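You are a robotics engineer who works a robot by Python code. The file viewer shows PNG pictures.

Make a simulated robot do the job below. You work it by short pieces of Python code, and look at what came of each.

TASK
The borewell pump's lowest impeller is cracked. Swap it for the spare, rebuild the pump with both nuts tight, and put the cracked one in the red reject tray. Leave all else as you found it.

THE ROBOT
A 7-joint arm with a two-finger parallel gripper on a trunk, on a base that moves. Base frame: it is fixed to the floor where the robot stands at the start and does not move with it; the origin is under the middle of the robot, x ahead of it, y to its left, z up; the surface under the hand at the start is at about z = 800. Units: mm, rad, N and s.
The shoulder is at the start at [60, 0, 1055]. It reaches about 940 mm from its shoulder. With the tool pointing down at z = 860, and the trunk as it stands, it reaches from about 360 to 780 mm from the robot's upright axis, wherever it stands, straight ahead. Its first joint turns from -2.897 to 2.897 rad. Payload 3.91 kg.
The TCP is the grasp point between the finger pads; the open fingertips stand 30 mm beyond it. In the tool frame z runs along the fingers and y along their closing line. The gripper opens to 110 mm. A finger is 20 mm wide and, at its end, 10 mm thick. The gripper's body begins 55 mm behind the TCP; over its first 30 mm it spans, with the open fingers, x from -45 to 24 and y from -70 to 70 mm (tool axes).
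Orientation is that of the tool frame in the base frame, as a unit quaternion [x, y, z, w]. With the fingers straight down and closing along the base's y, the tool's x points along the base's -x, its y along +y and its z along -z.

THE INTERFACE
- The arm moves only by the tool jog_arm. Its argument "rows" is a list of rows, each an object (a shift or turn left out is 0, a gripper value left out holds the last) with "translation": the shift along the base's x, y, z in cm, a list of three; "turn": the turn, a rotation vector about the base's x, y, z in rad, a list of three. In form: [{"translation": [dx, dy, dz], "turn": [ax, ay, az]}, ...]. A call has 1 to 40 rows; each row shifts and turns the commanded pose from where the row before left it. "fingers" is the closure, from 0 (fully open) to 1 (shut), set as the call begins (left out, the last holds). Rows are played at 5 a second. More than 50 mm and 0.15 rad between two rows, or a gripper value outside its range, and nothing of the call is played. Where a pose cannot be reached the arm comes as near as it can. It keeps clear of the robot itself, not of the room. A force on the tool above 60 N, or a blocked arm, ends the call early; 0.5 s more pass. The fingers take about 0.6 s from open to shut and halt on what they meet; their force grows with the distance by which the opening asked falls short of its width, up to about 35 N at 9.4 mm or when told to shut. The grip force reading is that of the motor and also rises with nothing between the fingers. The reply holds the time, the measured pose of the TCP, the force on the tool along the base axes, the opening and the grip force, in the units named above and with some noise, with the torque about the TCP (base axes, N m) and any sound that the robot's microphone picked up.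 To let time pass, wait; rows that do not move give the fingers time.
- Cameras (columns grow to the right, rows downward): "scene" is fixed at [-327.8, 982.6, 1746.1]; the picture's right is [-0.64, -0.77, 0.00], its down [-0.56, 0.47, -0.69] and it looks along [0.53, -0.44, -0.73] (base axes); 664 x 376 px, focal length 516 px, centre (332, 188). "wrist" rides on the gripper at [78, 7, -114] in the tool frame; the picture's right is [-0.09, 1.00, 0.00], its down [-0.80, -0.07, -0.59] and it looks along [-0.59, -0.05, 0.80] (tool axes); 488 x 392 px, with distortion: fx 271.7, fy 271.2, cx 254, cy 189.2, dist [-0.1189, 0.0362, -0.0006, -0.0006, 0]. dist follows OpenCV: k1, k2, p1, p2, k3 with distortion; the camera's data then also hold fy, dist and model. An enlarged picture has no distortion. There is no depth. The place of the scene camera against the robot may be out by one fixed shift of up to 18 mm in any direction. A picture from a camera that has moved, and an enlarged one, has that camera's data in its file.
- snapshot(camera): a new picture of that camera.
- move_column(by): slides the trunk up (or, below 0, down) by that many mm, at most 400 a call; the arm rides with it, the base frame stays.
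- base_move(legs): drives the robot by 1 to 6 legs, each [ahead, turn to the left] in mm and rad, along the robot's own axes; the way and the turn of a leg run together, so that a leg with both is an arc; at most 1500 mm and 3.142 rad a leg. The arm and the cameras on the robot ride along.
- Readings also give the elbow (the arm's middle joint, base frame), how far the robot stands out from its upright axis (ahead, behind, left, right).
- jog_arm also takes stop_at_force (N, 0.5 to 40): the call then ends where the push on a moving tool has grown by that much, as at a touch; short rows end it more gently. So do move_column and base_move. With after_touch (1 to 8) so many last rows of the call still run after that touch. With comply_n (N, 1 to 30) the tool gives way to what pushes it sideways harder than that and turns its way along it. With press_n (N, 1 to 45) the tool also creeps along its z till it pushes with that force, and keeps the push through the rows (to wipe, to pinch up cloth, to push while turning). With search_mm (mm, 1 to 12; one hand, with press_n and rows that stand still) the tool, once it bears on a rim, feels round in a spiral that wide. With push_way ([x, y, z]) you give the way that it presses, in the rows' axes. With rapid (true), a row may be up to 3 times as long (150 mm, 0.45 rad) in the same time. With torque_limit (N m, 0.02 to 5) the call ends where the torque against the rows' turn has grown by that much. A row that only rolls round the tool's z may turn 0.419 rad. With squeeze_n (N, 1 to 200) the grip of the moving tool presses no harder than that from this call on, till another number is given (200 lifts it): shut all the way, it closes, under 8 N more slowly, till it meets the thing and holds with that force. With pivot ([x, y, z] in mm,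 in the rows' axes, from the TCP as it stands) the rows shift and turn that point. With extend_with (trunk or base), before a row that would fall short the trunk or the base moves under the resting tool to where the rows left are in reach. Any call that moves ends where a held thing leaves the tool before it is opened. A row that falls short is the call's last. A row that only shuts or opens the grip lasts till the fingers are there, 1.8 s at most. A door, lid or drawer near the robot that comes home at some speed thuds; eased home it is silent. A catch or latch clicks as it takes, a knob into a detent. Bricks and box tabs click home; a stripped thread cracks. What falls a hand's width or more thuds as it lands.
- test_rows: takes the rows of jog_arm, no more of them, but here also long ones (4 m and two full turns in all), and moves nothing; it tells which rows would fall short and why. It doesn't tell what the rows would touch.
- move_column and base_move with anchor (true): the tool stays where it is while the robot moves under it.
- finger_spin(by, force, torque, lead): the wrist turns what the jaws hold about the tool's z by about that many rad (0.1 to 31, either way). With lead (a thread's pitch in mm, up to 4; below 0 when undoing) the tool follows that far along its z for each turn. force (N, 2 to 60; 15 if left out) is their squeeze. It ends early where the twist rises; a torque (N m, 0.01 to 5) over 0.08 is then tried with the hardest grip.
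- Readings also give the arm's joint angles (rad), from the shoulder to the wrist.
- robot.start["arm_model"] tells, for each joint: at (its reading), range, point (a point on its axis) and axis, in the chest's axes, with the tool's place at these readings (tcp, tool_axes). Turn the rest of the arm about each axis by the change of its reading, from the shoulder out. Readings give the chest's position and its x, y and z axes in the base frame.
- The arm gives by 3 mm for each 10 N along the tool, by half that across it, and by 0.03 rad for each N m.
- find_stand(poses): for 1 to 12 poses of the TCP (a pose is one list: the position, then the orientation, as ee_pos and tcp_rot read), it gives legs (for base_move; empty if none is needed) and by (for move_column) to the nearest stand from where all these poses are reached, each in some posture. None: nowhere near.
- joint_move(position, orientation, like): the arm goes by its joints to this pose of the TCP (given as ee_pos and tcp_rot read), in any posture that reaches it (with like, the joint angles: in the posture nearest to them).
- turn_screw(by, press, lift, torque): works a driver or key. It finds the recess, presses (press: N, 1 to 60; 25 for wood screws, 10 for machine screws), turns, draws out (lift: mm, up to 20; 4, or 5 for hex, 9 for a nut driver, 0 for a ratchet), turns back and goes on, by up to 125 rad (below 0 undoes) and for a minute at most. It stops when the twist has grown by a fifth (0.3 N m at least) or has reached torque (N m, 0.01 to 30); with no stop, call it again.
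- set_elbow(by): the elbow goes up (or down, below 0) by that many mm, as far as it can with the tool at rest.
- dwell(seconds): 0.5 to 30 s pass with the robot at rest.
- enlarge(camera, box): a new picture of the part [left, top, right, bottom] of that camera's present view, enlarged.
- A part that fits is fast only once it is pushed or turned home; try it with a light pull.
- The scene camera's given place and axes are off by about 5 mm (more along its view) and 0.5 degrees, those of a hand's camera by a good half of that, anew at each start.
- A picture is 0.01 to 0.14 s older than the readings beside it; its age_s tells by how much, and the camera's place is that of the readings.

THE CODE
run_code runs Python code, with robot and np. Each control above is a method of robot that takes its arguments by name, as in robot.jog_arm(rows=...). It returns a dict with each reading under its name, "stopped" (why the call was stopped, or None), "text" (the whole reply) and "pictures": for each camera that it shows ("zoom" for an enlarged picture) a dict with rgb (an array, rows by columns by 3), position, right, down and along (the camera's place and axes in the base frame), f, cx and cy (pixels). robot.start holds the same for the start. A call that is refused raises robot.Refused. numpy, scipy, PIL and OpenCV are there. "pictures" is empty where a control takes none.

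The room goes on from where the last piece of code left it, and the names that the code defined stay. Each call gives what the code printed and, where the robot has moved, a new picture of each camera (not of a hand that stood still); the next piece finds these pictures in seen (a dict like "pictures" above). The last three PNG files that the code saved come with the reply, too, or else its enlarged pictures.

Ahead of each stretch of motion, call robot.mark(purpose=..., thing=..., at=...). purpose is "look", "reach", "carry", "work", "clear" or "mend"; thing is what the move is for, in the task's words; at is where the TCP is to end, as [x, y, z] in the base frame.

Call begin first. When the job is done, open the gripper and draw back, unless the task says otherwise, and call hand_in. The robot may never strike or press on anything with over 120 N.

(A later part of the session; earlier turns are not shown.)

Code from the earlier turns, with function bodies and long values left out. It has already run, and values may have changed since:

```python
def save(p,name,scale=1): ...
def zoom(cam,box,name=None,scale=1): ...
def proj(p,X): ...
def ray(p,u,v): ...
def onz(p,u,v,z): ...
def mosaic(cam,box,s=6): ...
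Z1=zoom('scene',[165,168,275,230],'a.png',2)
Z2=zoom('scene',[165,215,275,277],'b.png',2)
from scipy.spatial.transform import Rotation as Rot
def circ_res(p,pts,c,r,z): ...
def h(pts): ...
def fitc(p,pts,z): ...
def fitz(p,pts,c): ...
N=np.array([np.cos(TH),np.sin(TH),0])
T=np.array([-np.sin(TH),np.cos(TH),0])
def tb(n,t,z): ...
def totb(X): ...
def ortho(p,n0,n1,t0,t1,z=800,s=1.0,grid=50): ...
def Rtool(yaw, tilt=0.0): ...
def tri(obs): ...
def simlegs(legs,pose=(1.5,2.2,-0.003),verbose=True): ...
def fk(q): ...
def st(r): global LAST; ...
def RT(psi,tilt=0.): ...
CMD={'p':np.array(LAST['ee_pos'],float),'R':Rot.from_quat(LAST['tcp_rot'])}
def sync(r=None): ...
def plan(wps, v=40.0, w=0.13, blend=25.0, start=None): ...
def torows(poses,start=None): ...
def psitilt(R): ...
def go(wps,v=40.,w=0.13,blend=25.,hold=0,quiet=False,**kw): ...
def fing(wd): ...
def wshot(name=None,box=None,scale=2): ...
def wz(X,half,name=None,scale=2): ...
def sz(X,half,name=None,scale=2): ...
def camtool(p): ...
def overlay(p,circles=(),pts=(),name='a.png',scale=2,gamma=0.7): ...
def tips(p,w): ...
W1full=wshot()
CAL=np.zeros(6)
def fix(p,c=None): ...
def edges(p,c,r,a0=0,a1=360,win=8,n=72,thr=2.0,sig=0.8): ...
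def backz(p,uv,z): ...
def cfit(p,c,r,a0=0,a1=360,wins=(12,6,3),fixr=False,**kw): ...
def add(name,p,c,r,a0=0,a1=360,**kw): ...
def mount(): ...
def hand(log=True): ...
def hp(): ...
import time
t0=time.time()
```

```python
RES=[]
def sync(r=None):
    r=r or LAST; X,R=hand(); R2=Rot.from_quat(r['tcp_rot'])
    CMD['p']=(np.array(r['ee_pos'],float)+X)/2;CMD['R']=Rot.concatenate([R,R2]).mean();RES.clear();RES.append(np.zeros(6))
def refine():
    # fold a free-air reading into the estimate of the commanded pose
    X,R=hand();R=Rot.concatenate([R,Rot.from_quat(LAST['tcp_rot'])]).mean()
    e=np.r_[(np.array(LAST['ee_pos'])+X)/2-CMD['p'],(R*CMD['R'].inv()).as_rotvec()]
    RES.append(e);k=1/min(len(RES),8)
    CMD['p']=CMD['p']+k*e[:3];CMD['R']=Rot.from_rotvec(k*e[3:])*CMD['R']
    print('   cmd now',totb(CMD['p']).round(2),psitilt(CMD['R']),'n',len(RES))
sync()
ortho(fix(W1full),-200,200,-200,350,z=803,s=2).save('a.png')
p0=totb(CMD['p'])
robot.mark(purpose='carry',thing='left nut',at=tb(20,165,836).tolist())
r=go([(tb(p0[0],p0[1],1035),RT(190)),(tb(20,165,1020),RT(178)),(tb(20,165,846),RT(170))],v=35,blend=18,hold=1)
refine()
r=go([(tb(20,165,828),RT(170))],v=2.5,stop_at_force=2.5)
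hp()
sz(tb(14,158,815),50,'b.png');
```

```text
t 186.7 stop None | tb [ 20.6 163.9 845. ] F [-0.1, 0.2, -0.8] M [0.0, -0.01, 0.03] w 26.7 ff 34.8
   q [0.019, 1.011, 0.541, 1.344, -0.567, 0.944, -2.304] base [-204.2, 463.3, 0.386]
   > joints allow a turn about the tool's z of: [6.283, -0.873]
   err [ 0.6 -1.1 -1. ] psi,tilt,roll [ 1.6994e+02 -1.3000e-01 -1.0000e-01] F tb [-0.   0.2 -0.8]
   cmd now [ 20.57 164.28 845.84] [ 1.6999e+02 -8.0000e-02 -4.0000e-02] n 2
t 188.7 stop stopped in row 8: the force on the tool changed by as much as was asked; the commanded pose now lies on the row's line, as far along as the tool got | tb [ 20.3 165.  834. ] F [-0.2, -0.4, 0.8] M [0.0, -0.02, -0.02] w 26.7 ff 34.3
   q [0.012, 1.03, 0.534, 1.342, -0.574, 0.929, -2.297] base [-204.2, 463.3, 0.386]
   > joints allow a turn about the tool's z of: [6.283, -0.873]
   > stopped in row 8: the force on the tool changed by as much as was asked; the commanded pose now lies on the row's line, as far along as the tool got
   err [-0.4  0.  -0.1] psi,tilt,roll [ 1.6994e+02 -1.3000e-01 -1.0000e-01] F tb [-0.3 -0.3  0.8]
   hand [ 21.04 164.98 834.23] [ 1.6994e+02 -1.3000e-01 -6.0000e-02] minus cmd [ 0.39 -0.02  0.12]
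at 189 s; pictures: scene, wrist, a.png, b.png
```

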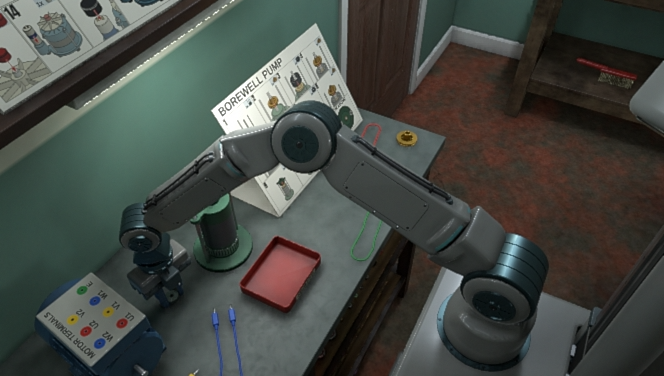

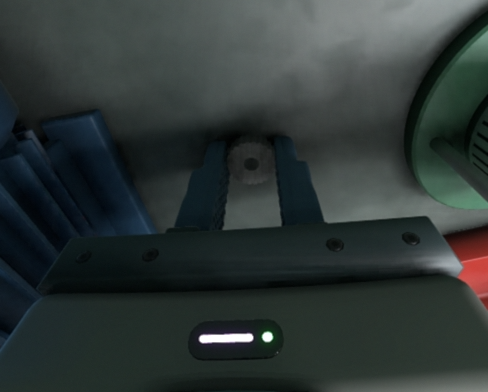

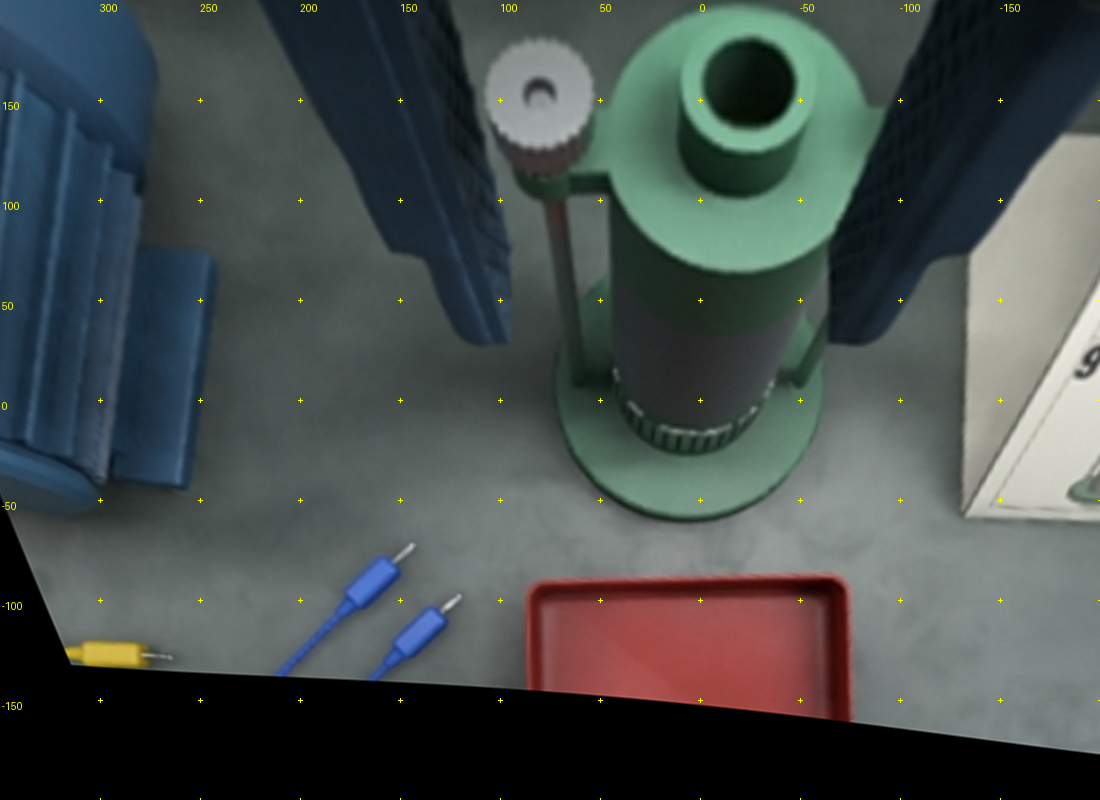

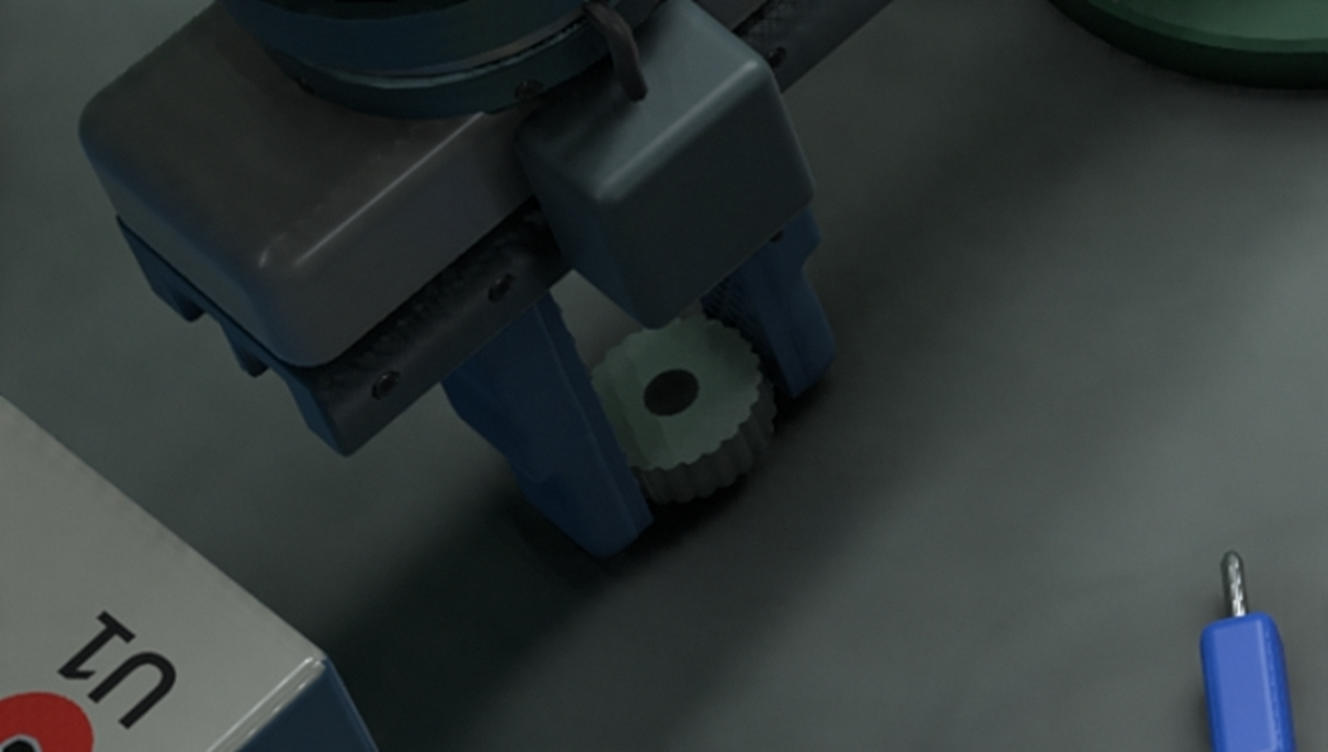

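```python
SPOT={'nutL':(CMD['p'].copy(),170)}
def grip(wd,n=1,**kw):
    r=st(robot.jog_arm(rows=[{'translation':[0,0,0]}]*n,fingers=fing(wd),**kw));return r
robot.mark(purpose='clear',thing='left nut',at=tb(20,165,900).tolist())
grip(44)
robot.mark(purpose='reach',thing='right nut',at=tb(6,-45.9,1000).tolist())
p0=totb(CMD['p'])
r=go([(tb(p0[0],p0[1],1000),RT(170)),(tb(10,110,1045),RT(140)),(tb(6,-45.9,1045),RT(0)),(tb(6,-45.9,1024),RT(0))],v=40,w=0.14,blend=25,hold=2)
refine()
def wcmd(p):
    # the picture with the camera's pose taken from the commanded pose, which is less noisy
    c,A=mount();q=dict(p);q['position']=CMD['p']+CMD['R'].apply(c);q['right'],q['down'],q['along']=CMD['R'].apply(A);return q
W5=wz(tb(6,-25,980),80,'b.png')
CAL[:3]=mount()[1]@np.array([1.54+0.0,1.69,-1.7])
for q in (W5,wcmd(W5)):
    for c,rr in ((tb(6,-46,980.7),4.3),(tb(6,-46,980.7),13.9),(tb(6,7,983.7),17)):
        c,rr,uv,g=cfit(fix(q),c,rr,wins=(8,3));print(totb(c).round(2),round(rr,2),g)
```

```text
t 189.3 stop None | tb [ 20.2 165.2 833.8] F [0.5, -0.1, 0.4] M [-0.03, 0.0, -0.03] w 44.5 ff 0.1
   q [0.012, 1.03, 0.532, 1.34, -0.574, 0.929, -2.297] base [-204.2, 463.3, 0.386]
   > mean force: [-0.07, -0.36, 0.47]
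   > joints allow a turn about the tool's z of: [6.283, -0.873]
t 195.5 stop None | tb [   5.9  -44.7 1024. ] F [-0.5, 1.5, -0.2] M [0.0, 0.02, 0.02] w 44.5 ff 0.0
   q [0.042, 0.599, -0.012, 1.429, 0.009, 1.121, -0.04] base [-204.2, 463.3, 0.386]
   > mean force: [0.18, -0.14, -0.15]
   > joints allow a turn about the tool's z of: [3.665, -3.665]
   err [-0.1  1.2  0. ] psi,tilt,roll [ 0.    0.23 -0.04] F tb [ 0.1  1.6 -0.2]
   cmd now [   6.32  -45.38 1024.09] [-0.01  0.12 -0.03] n 2
[  6.47 -45.43 980.7 ] 3.88 (40, 49)
[  7.25 -45.55 980.7 ] 14.03 (40, 55)
[  7.23   7.93 983.7 ] 17.26 (58, 59)
[  6.15 -45.93 980.7 ] 4.32 (48, 56)
[  6.19 -45.88 980.7 ] 13.96 (41, 61)
[  6.06   7.45 983.7 ] 17.24 (58, 59)
at 195 s; pictures: scene, wrist, b.png
```

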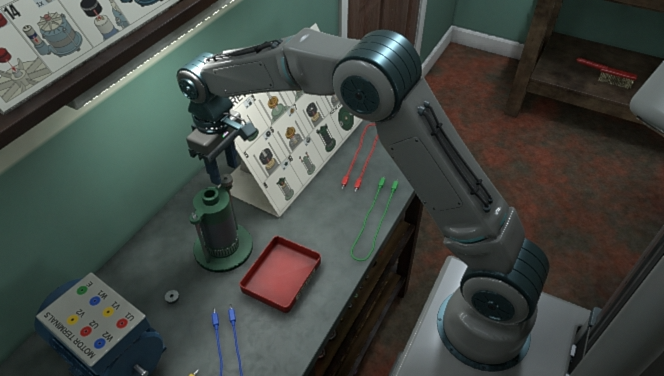

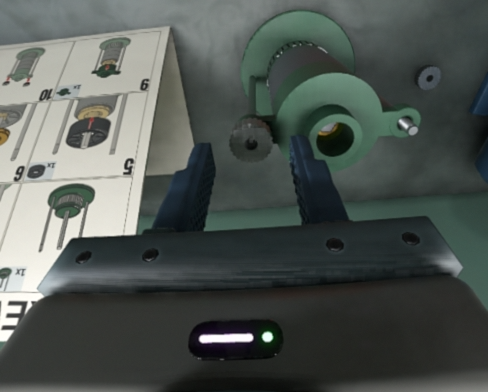

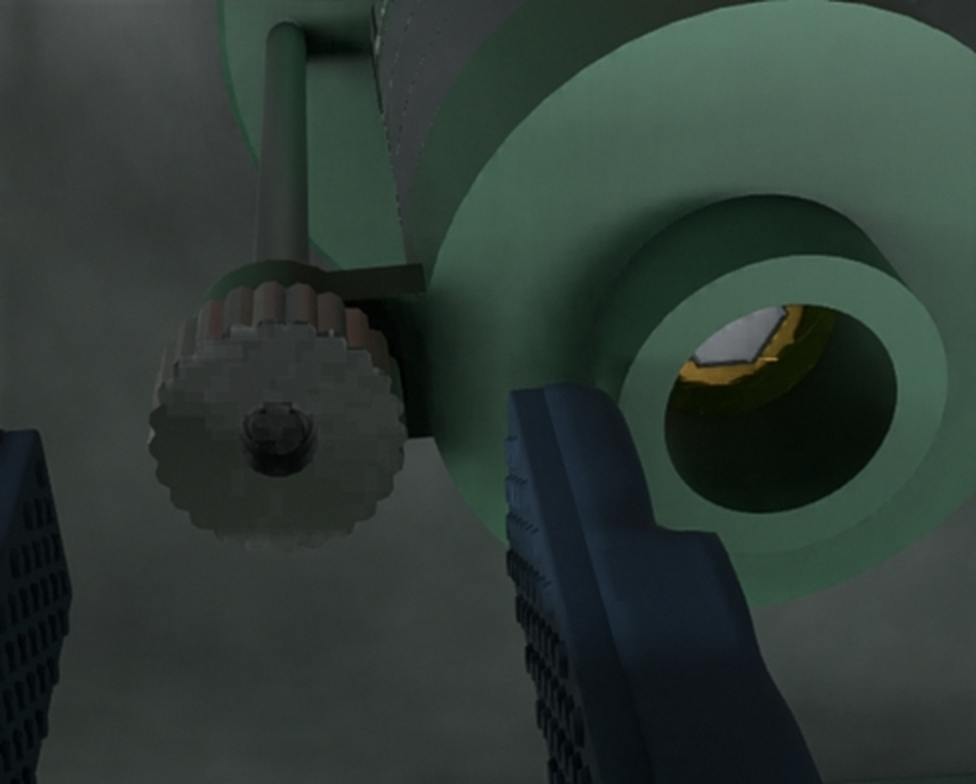

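```python
r=go([(tb(6.15,-45.9,999.8),RT(0))],v=15,fingers=fing(40))
robot.mark(purpose='work',thing='right nut',at=tb(6.1,-45.9,1010).tolist())
r=st(robot.finger_spin(by=-31,force=20,torque=1.0,lead=-1.25))
hp()
S3=sz(tb(0,-53,980),40,'a.png')
W4=wz(tb(6,-46,985),70,'b.png')
```

```text
t 196.6 stop None | tb [  5.4 -45.7 997.8] F [0.2, -1.2, -0.1] M [0.0, 0.0, 0.0] w 40.7 ff 0.0
   q [0.045, 0.621, -0.012, 1.464, 0.009, 1.061, -0.044] base [-204.2, 463.3, 0.386]
   > joints allow a turn about the tool's z of: [3.665, -3.665]
   err [-0.8  0.2 -2. ] psi,tilt,roll [ 0.    0.23 -0.04] F tb [-0.2 -1.2 -0.1]
t 266.9 stop None | tb [   5.5  -46.2 1002.6] F [-0.5, 1.0, -0.6] M [0.01, 0.02, 0.02] w 41.9 ff 0.1
   q [0.529, 0.733, 0.763, 1.47, -0.534, 1.141, -2.985] base [-204.2, 463.3, 0.386]
   > mean force: [-0.18, -0.14, 0.0]
   > fingers rolled: -19.024
   > strokes: 7
   hand [   5.92  -45.43 1003.24] [-1.6964e+02  5.9000e-01 -1.1000e-01] minus cmd [-0.23  0.47  3.44]
at 267 s; pictures: scene, wrist, a.png, b.png
```

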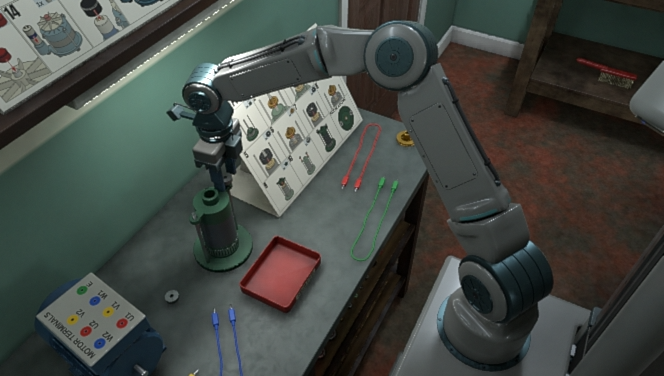

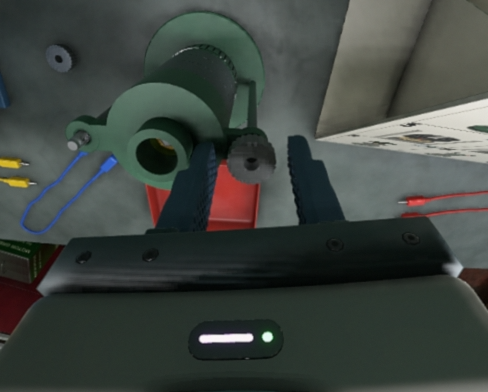

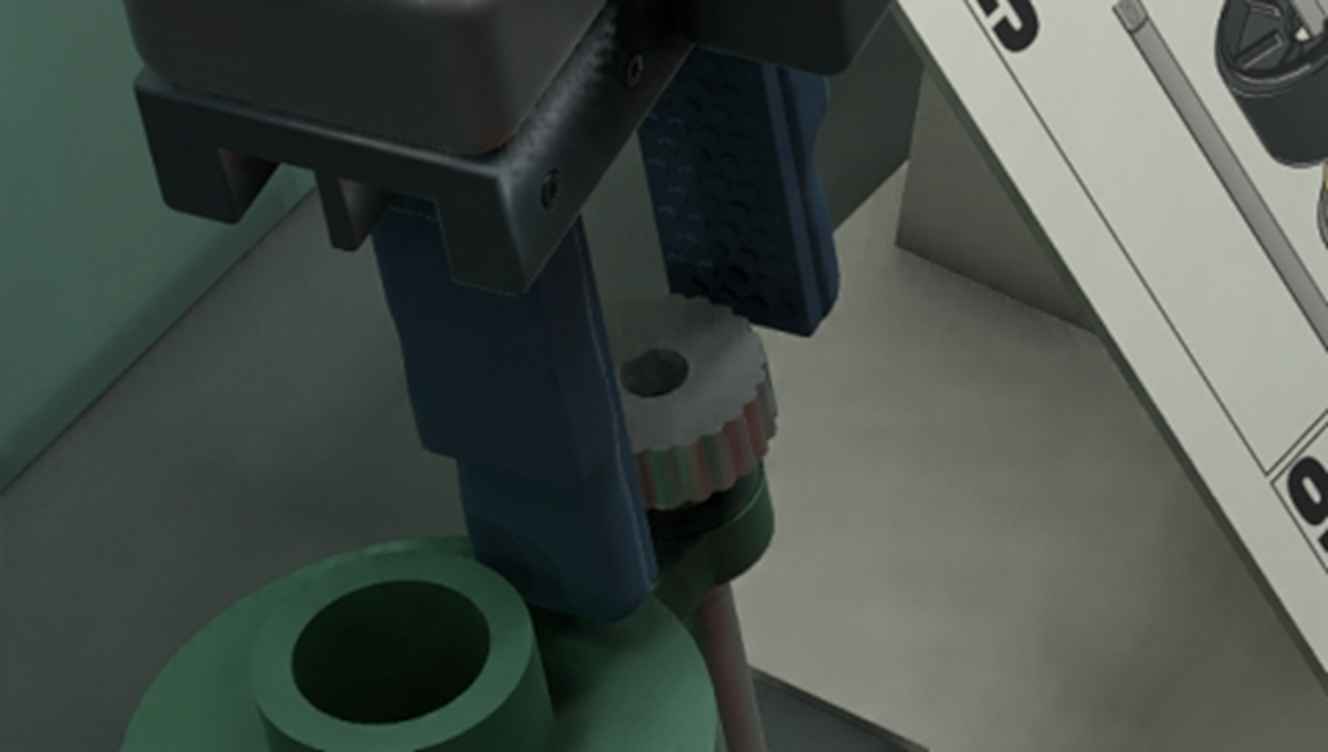

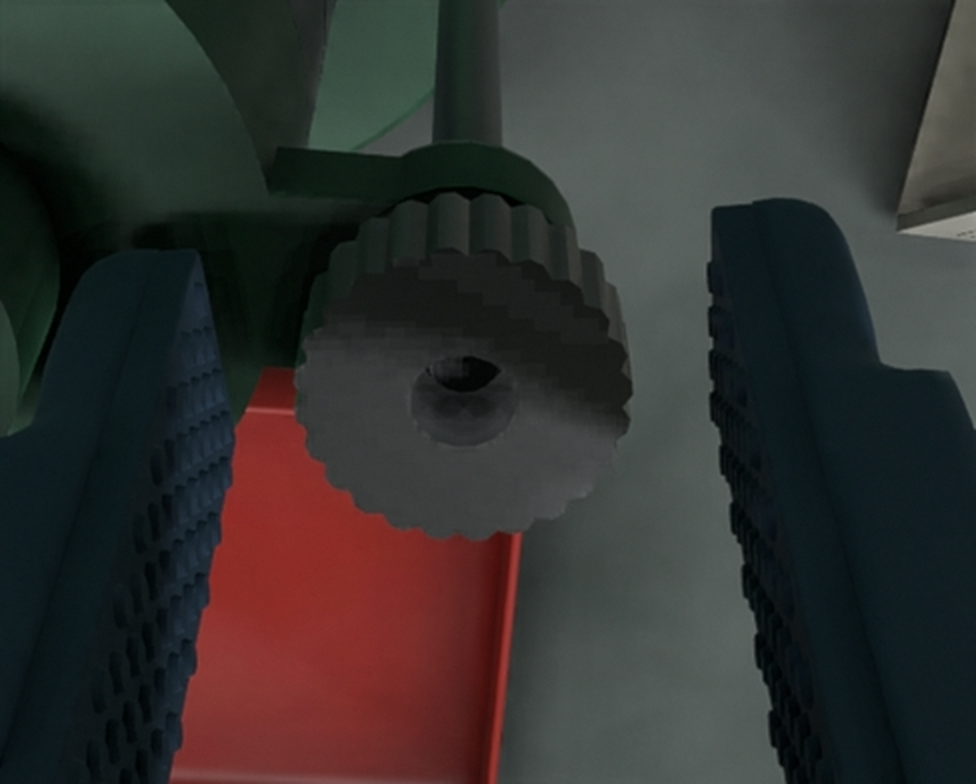

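```python
r=st(robot.finger_spin(by=-25,force=15,torque=1.0,lead=-1.25))
hp()
S3=sz(tb(0,-53,980),40,'a.png')
W4=wz(tb(6,-46,985),70,'b.png')
```

```text
t 295.4 stop it has come off its thread and is still held | tb [   5.1  -45.6 1008.4] F [0.0, 0.9, 0.2] M [0.03, -0.02, -0.01] w 27.1 ff 12.4
   q [0.557, 0.747, 0.813, 1.461, -0.562, 1.173, -2.972] base [-204.2, 463.3, 0.386]
   > fingers rolled: -6.283
   > strokes: 3
   > stopped: it has come off its thread and is still held
   hand [   6.99  -46.21 1009.01] [-1.6921e+02  3.1000e-01  1.2000e-01] minus cmd [ 0.84 -0.31  9.21]
at 295 s; pictures: scene, wrist, a.png, b.png
```

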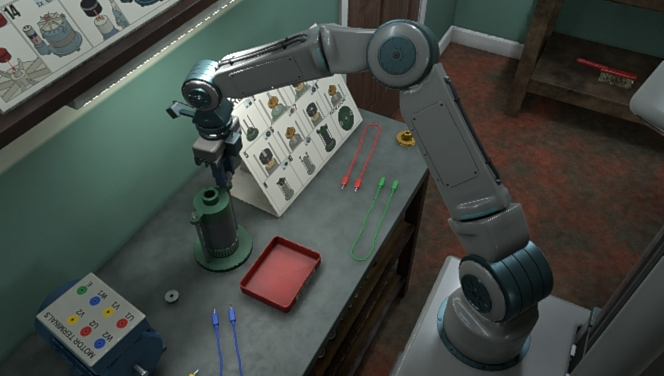

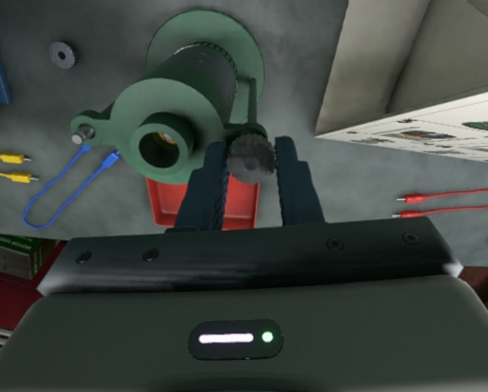

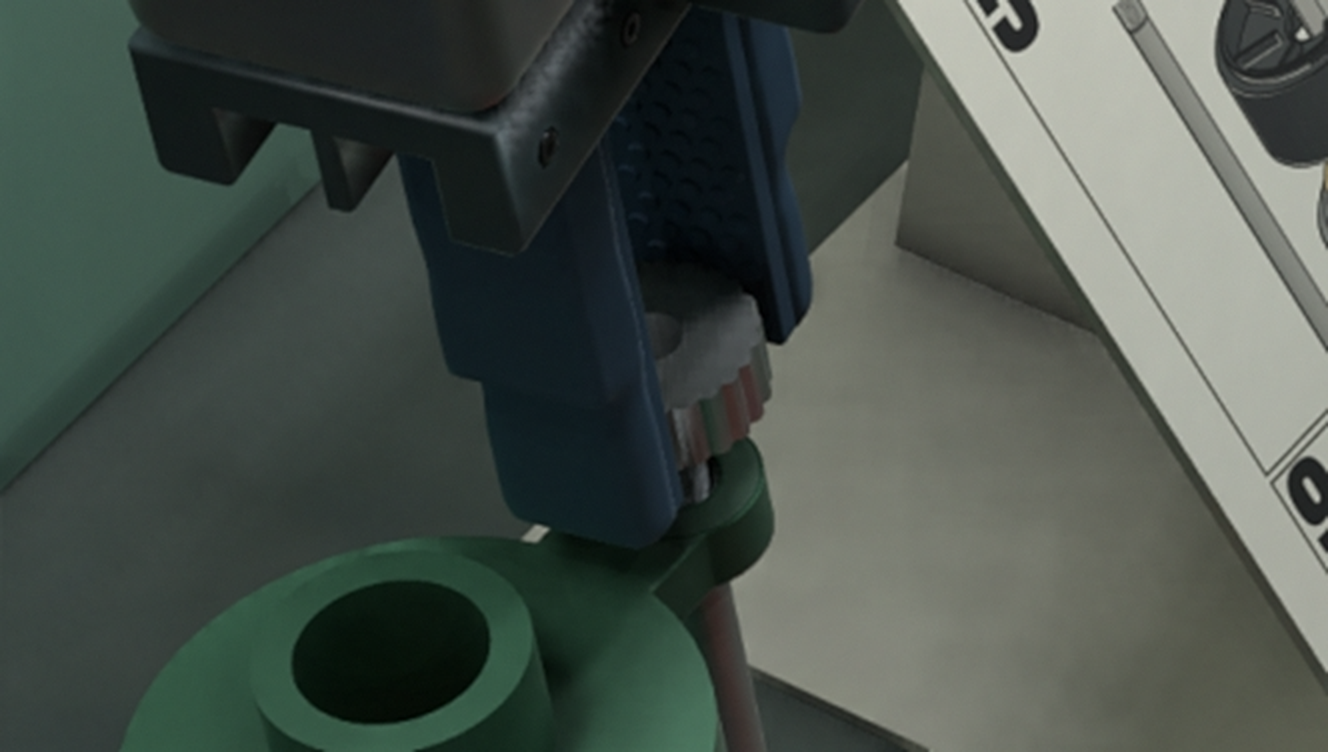

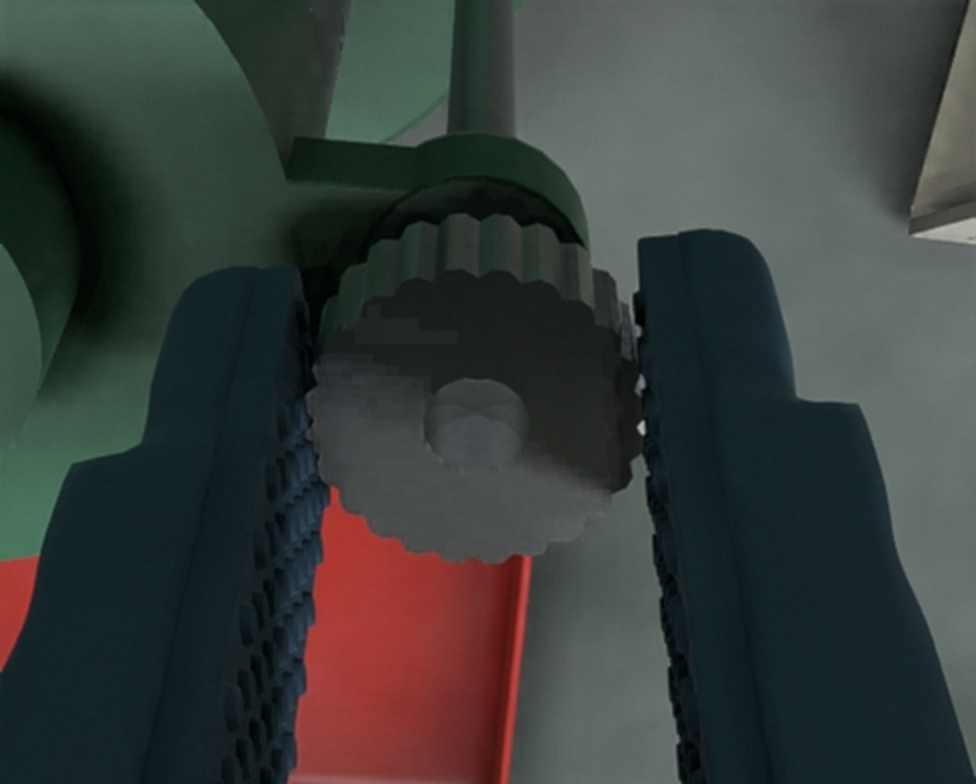

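```python
sync()
p0=totb(CMD['p'])
robot.mark(purpose='carry',thing='right nut',at=tb(-28,160,834).tolist())
r=go([(tb(p0[0],p0[1],1045),RT(190)),(tb(-28,160,1040),RT(175)),(tb(-28,160,840),RT(170))],v=38,blend=22,hold=1)
refine()
r=go([(tb(-28,160,829),RT(170))],v=2,stop_at_force=2.5)
SPOT['nutR']=(CMD['p'].copy(),170)
sz(tb(-20,158,815),50,'b.png');
```

```text
t 298.7 stop None | tb [-27.7 161.5 840.3] F [-0.2, -0.7, -0.6] M [0.0, 0.01, 0.0] w 26.5 ff 33.6
   q [0.075, 0.942, 0.597, 1.557, -0.646, 0.85, -2.182] base [-204.2, 463.3, 0.386]
   > joints allow a turn about the tool's z of: [6.283, -1.047]
   err [0.3 1.5 0.3] psi,tilt,roll [ 1.6994e+02 -2.3000e-01  2.0000e-02] F tb [-0.4 -0.6 -0.6]
   cmd now [-27.65 160.53 840.42] [ 1.6997e+02 -1.0000e-01  2.0000e-02] n 2
t 300.6 stop stopped in row 7: the force on the tool changed by as much as was asked; the commanded pose now lies on the row's line, as far along as the tool got | tb [-28.  160.  833.1] F [0.3, -0.2, 1.0] M [0.04, -0.01, 0.0] w 26.5 ff 33.4
   q [0.072, 0.953, 0.588, 1.564, -0.654, 0.833, -2.175] base [-204.2, 463.3, 0.386]
   > joints allow a turn about the tool's z of: [6.283, -1.047]
   > stopped in row 7: the force on the tool changed by as much as was asked; the commanded pose now lies on the row's line, as far along as the tool got
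   err [-0.  -0.2 -0.3] psi,tilt,roll [ 1.6994e+02 -2.3000e-01  2.0000e-02] F tb [ 0.2 -0.3  1. ]
at 301 s; pictures: scene, wrist, b.png
```

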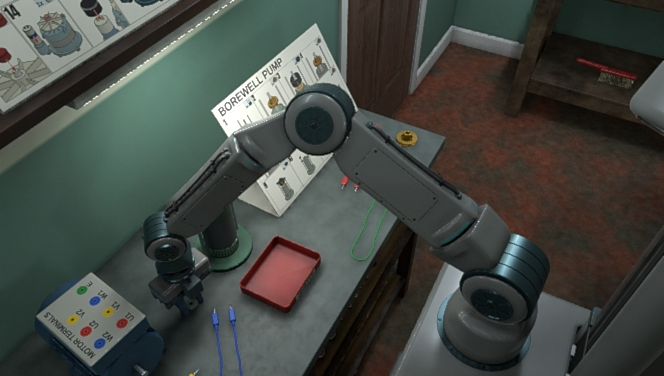

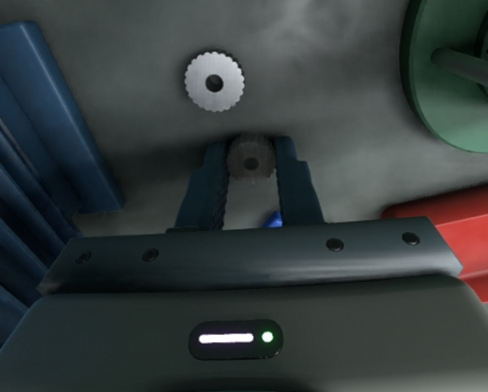

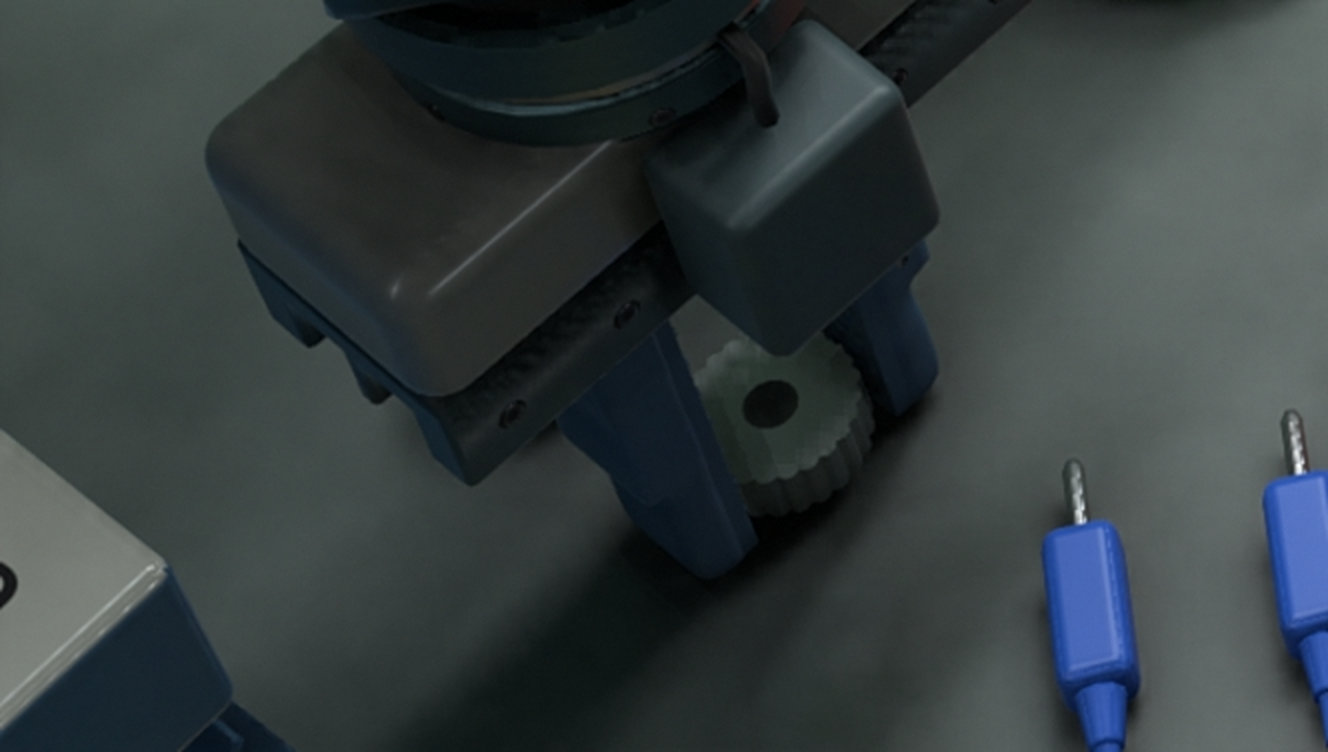

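```python
robot.mark(purpose='clear',thing='right nut',at=tb(-28,160,900).tolist())
grip(44)
robot.mark(purpose='reach',thing='pump head',at=tb(6,7.2,975).tolist())
p0=totb(CMD['p'])
r=go([(tb(p0[0],p0[1],1035),RT(165)),(tb(6,7.2,1045),RT(90)),(tb(6,7.2,1022),RT(90))],v=40,w=0.14,blend=25,hold=2,fingers=fing(90))
refine()
W6=wz(tb(6,7,975),150,'b.png')
for q in (W6,wcmd(W6)):
    for c,rr in ((tb(6,7,983.7),17),(tb(6,7,983.7),12),(tb(6,7,965.7),36.5)):
        c,rr,uv,g=cfit(fix(q),c,rr,wins=(8,3));print(totb(c).round(2),round(rr,2),g)
sz(tb(0,0,970),55,'a.png');
```

```text
t 301.1 stop None | tb [-27.9 160.1 832.9] F [0.4, 0.2, 0.4] M [0.01, -0.01, 0.02] w 43.7 ff 0.0
   q [0.072, 0.953, 0.588, 1.564, -0.654, 0.833, -2.175] base [-204.2, 463.3, 0.386]
   > mean force: [0.32, 0.03, 0.3]
   > joints allow a turn about the tool's z of: [6.283, -1.047]
t 305.0 stop None | tb [   5.6    7.2 1020.2] F [-0.1, 0.6, -0.5] M [0.01, 0.01, -0.01] w 90.0 ff 0.1
   q [0.222, 0.632, 0.405, 1.436, -0.26, 1.127, -1.328] base [-204.2, 463.3, 0.386]
   > mean force: [-0.17, -0.11, -0.52]
   > joints allow a turn about the tool's z of: [5.061, -2.094]
   err [-0.4 -0.  -1.8] psi,tilt,roll [89.78  0.   -0.  ] F tb [ 0.1  0.6 -0.5]
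   cmd now [   6.22    7.43 1021.47] [ 8.991e+01  0.000e+00 -1.000e-02] n 2
[  7.18   8.93 983.7 ] 17.24 (72, 72)
[  7.2    8.92 983.7 ] 12.08 (70, 71)
[  7.18   8.72 965.7 ] 37.0 (62, 62)
[  6.12   8.09 983.7 ] 17.22 (72, 72)
[  6.13   8.08 983.7 ] 12.06 (70, 71)
[  6.12   7.89 965.7 ] 36.96 (62, 62)
at 305 s; pictures: scene, wrist, b.png, a.png
```

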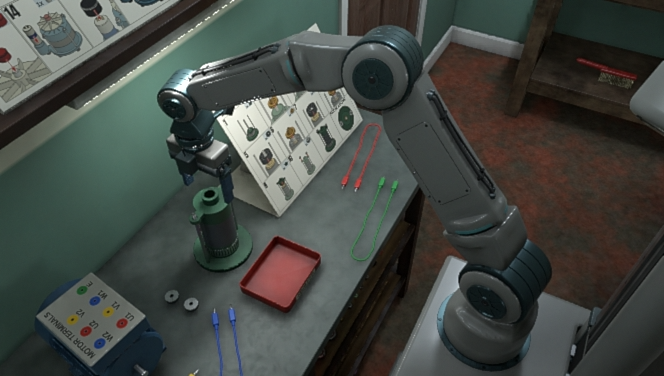

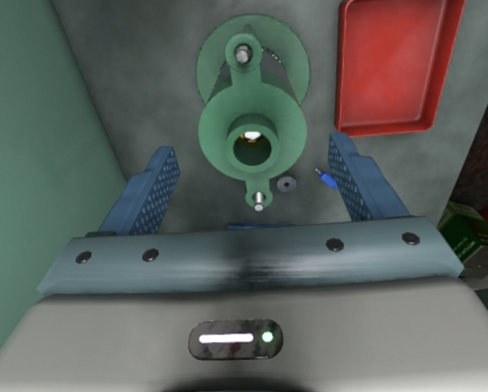

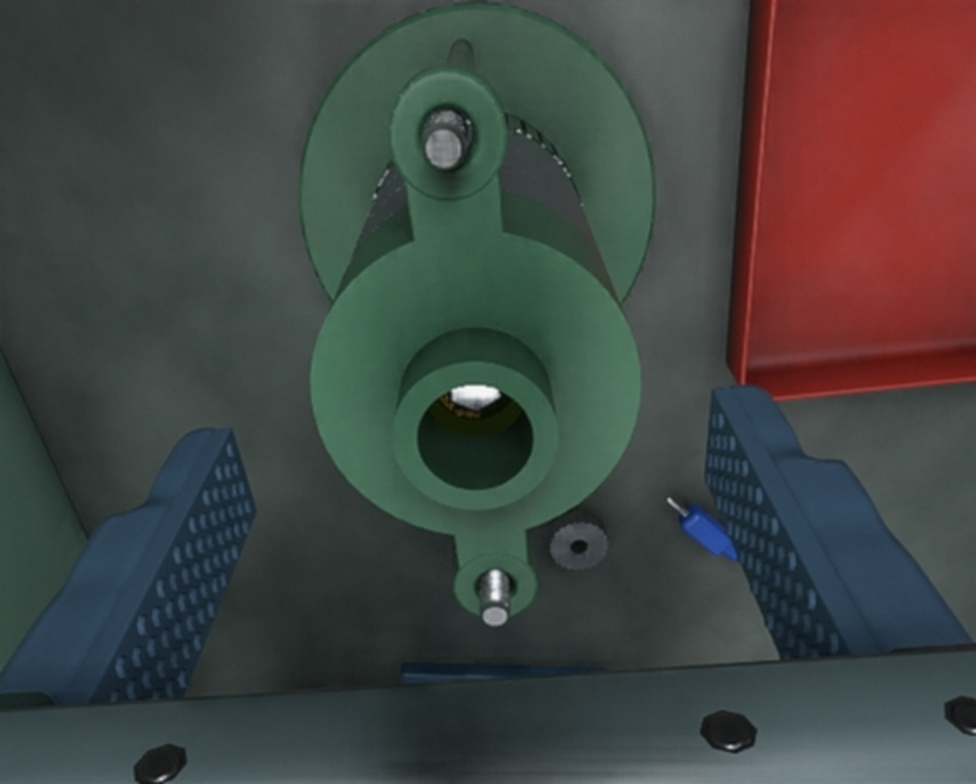

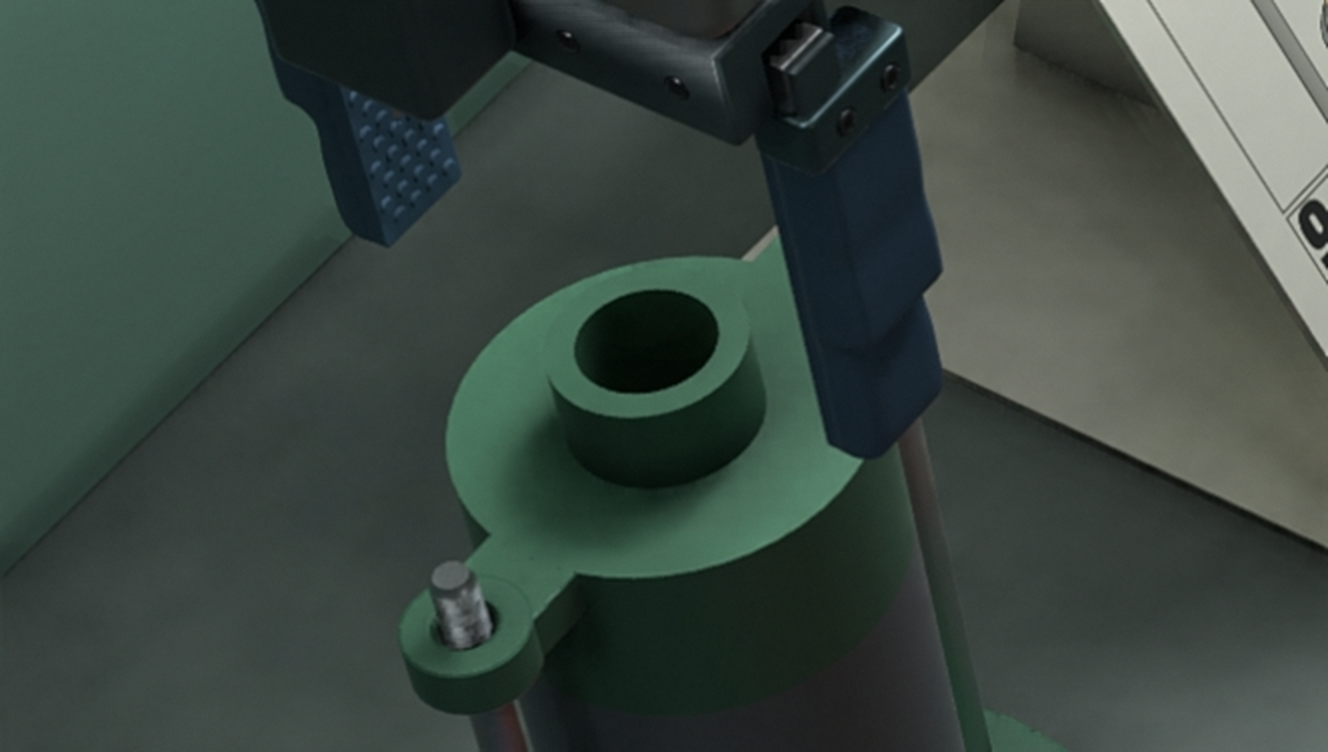

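```python
def cfit3(p,c,r,a0=0,a1=360,wins=(8,3),**kw):
    # centre and height of a level circle of known radius
    c2,r2,uv,g=cfit(p,c,r,a0,a1,wins,**kw)
    k=r/r2; return p['position']+(c2-p['position'])*k,g
print([totb(cfit3(fix(wcmd(W6)),tb(6,7,z),rr)[0]).round(2) for z,rr in((983.7,17.05),(983.7,11.97),(965.7,36.6))])
def vmove(z,v=10,force=None,hold=0,**kw):
    # a vertical move that keeps the book of the commanded pose
    keep=(CMD['p'].copy(),CMD['R']);tgt=keep[0].copy();tgt[2]=z
    if force: kw['stop_at_force']=force
    poses=plan([(tgt,keep[1])],v);rows=torows(poses)+[{'translation':[0,0,0]}]*hold
    r=st(robot.jog_arm(rows=rows,**kw))
    if r['stopped']:
        X,_=hand();tgt[2]=(X[2]+r['ee_pos'][2])/2
    CMD['p']=tgt
    print('   cmd',totb(CMD['p']).round(2),'F tb',ftb(r));return r
def ftb(r):
    f=np.array(r.get('mean force',r['ft_force']));return np.round([f@N,f@T,f[2]],1)
AX=[6.1,7.2]
r=go([(tb(*AX,976),RT(90))],v=20)
robot.mark(purpose='carry',thing='pump head',at=tb(105,140,847).tolist())
r=grip(0,3,squeeze_n=30);print(ftb(r))
W7=wz(tb(6,7,975),150,'a.png');HEAD0=wcmd(W7)
r=vmove(1035,v=6,force=12,hold=2)
W8=wz(tb(6,7,1020),170,'b.png')
```

```text
[array([  6.04,   7.31, 985.19]), array([  6.07,   7.47, 984.85]), array([  6.04,   7.1 , 967.37])]
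t 306.3 stop None | tb [  5.9   5.8 974.8] F [-0.5, 0.3, 0.6] M [-0.01, 0.0, 0.01] w 90.0 ff 0.1
   q [0.215, 0.681, 0.387, 1.491, -0.283, 1.026, -1.312] base [-204.2, 463.3, 0.386]
   > joints allow a turn about the tool's z of: [5.236, -2.094]
   err [-0.2 -1.4 -1.2] psi,tilt,roll [8.988e+01 9.000e-02 6.000e-02] F tb [-0.4  0.5  0.6]
t 307.6 stop None | tb [  6.    5.8 975.1] F [0.3, 0.0, -0.1] M [0.01, -0.02, 0.0] w 73.2 ff 28.4
   q [0.215, 0.681, 0.387, 1.489, -0.283, 1.028, -1.312] base [-204.2, 463.3, 0.386]
   > mean force: [0.07, -0.23, -0.02]
   > joints allow a turn about the tool's z of: [5.236, -2.094]
[-0.  -0.2 -0. ]
t 310.5 stop stopped in row 11: the held thing left the tool; the commanded pose is now the measured one | tb [   6.     7.6 1025.3] F [-0.1, 0.1, 0.3] M [-0.03, 0.0, 0.02] w 24.7 ff 0.0
   q [0.22, 0.623, 0.405, 1.438, -0.258, 1.131, -1.33] base [-204.2, 463.3, 0.386]
   > joints allow a turn about the tool's z of: [5.061, -2.094]
   > stopped in row 11: the held thing left the tool; the commanded pose is now the measured one
   cmd [   6.1     7.2  1024.85] F tb [-0.1  0.1  0.3]
at 311 s; pictures: scene, wrist, a.png, b.png
```

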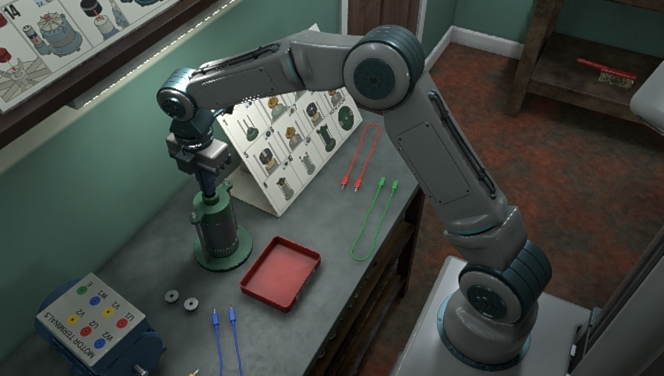

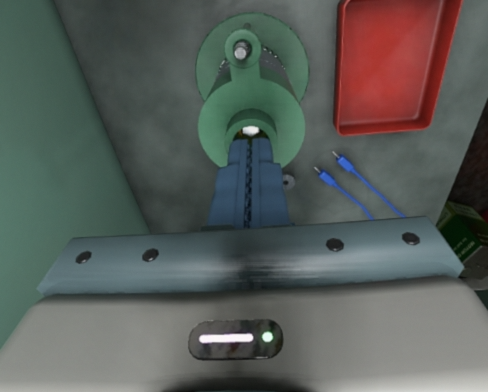

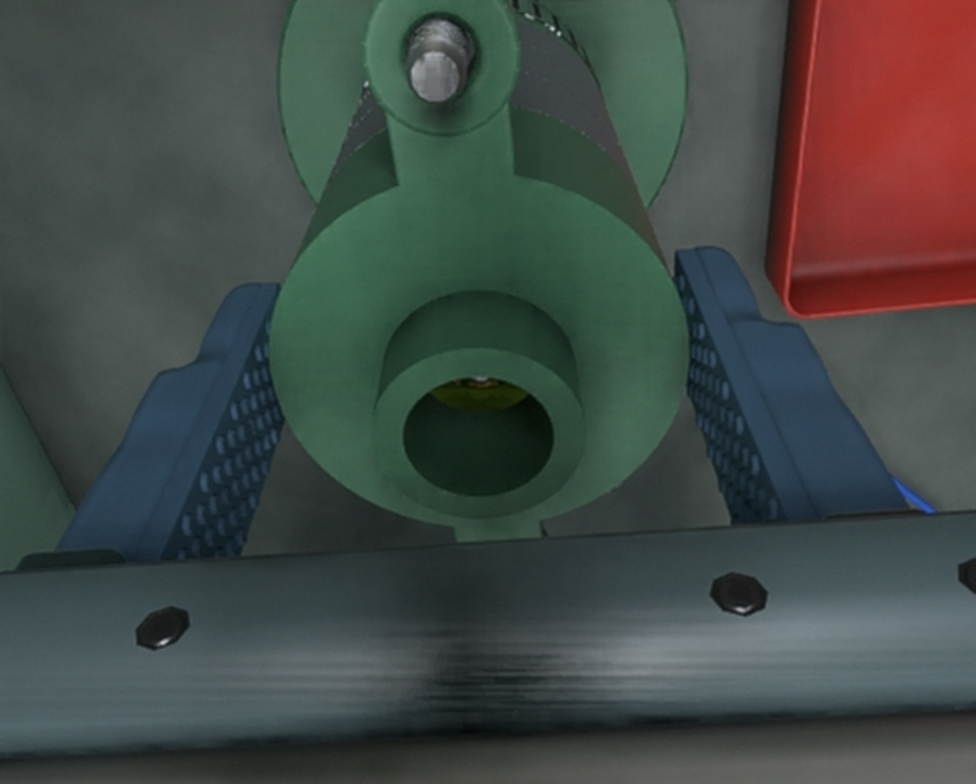

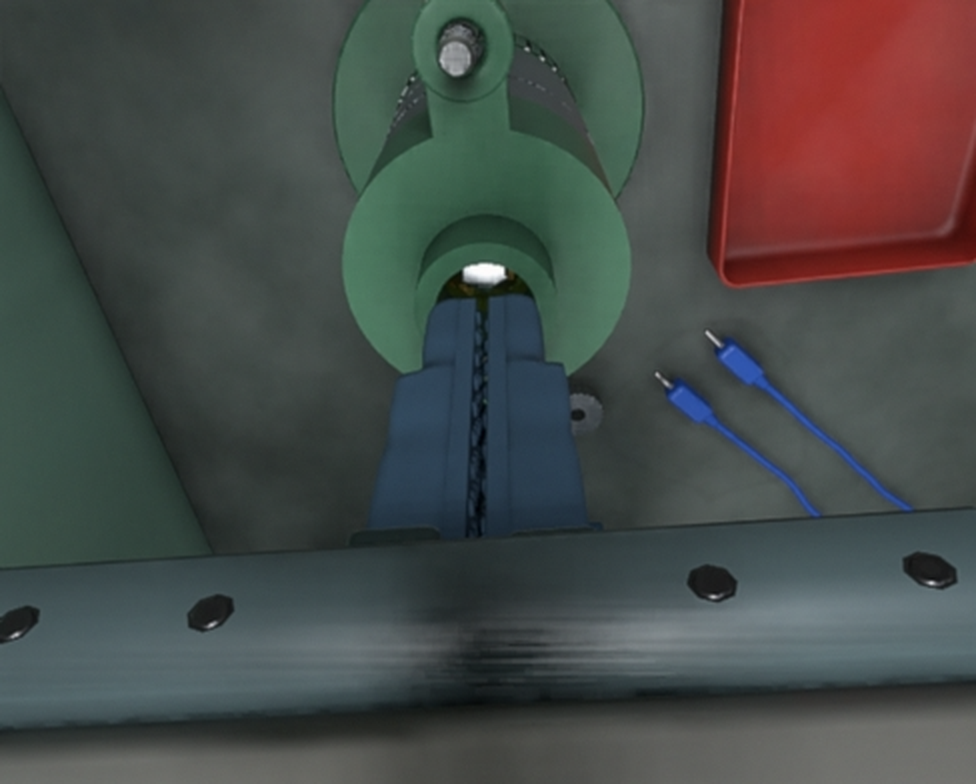

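```python
print(LAST['text'])
Z1b=zoom('scene',[165,168,275,230],'a.png',2)
Z2b=zoom('scene',[165,215,275,277],'b.png',2)
d=np.abs(Z2b['rgb'].astype(int)-Z2['rgb'].astype(int)).sum(2)
print([totb(cfit(Z,tb(0,0,811),65.3,90,270,wins=(6,3))[0]).round(2) for Z in (Z2,Z2b)])
print([totb(cfit(Z,tb(0,0,964),36.5,wins=(10,3))[0]).round(2) for Z in (Z1,Z1b)])
```

```text
t: 310.5
ee_pos: [374.1, 724.8, 1025.3]
tcp_rot: [0.825, -0.565, 0.001, -0.001]
ft_force: [-0.1, 0.1, 0.3]
ft_torque: [-0.03, 0.0, 0.02]
gripper_width: 24.7
finger_force: 0.0
joint angles: [0.22, 0.623, 0.405, 1.438, -0.258, 1.131, -1.33]
elbow: [95.9, 539.7, 1347.6]
joints allow a turn about the tool's z of: [5.061, -2.094]
trunk travel left (down, up): [-502.0, 108.0]
robot x, y, heading: [-204.2, 463.3, 0.386]
stands out: [690.0, 254.0, 278.0, 258.0]
chest position: [-205.6, 463.8, 1056.5]
chest axes: [[0.9263, 0.3768, 0.0], [-0.3768, 0.9263, -0.0001], [0.0, 0.0001, 1.0]]
stopped in row 11: the held thing left the tool; the commanded pose is now the measured one
[array([2.50e-01, 2.60e-01, 8.11e+02]), array([4.20e-01, 3.90e-01, 8.11e+02])]
[array([6.00e-01, 5.30e-01, 9.64e+02]), array([-2.00e-02,  4.40e-01,  9.64e+02])]
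at 311 s; pictures: a.png, b.png
```

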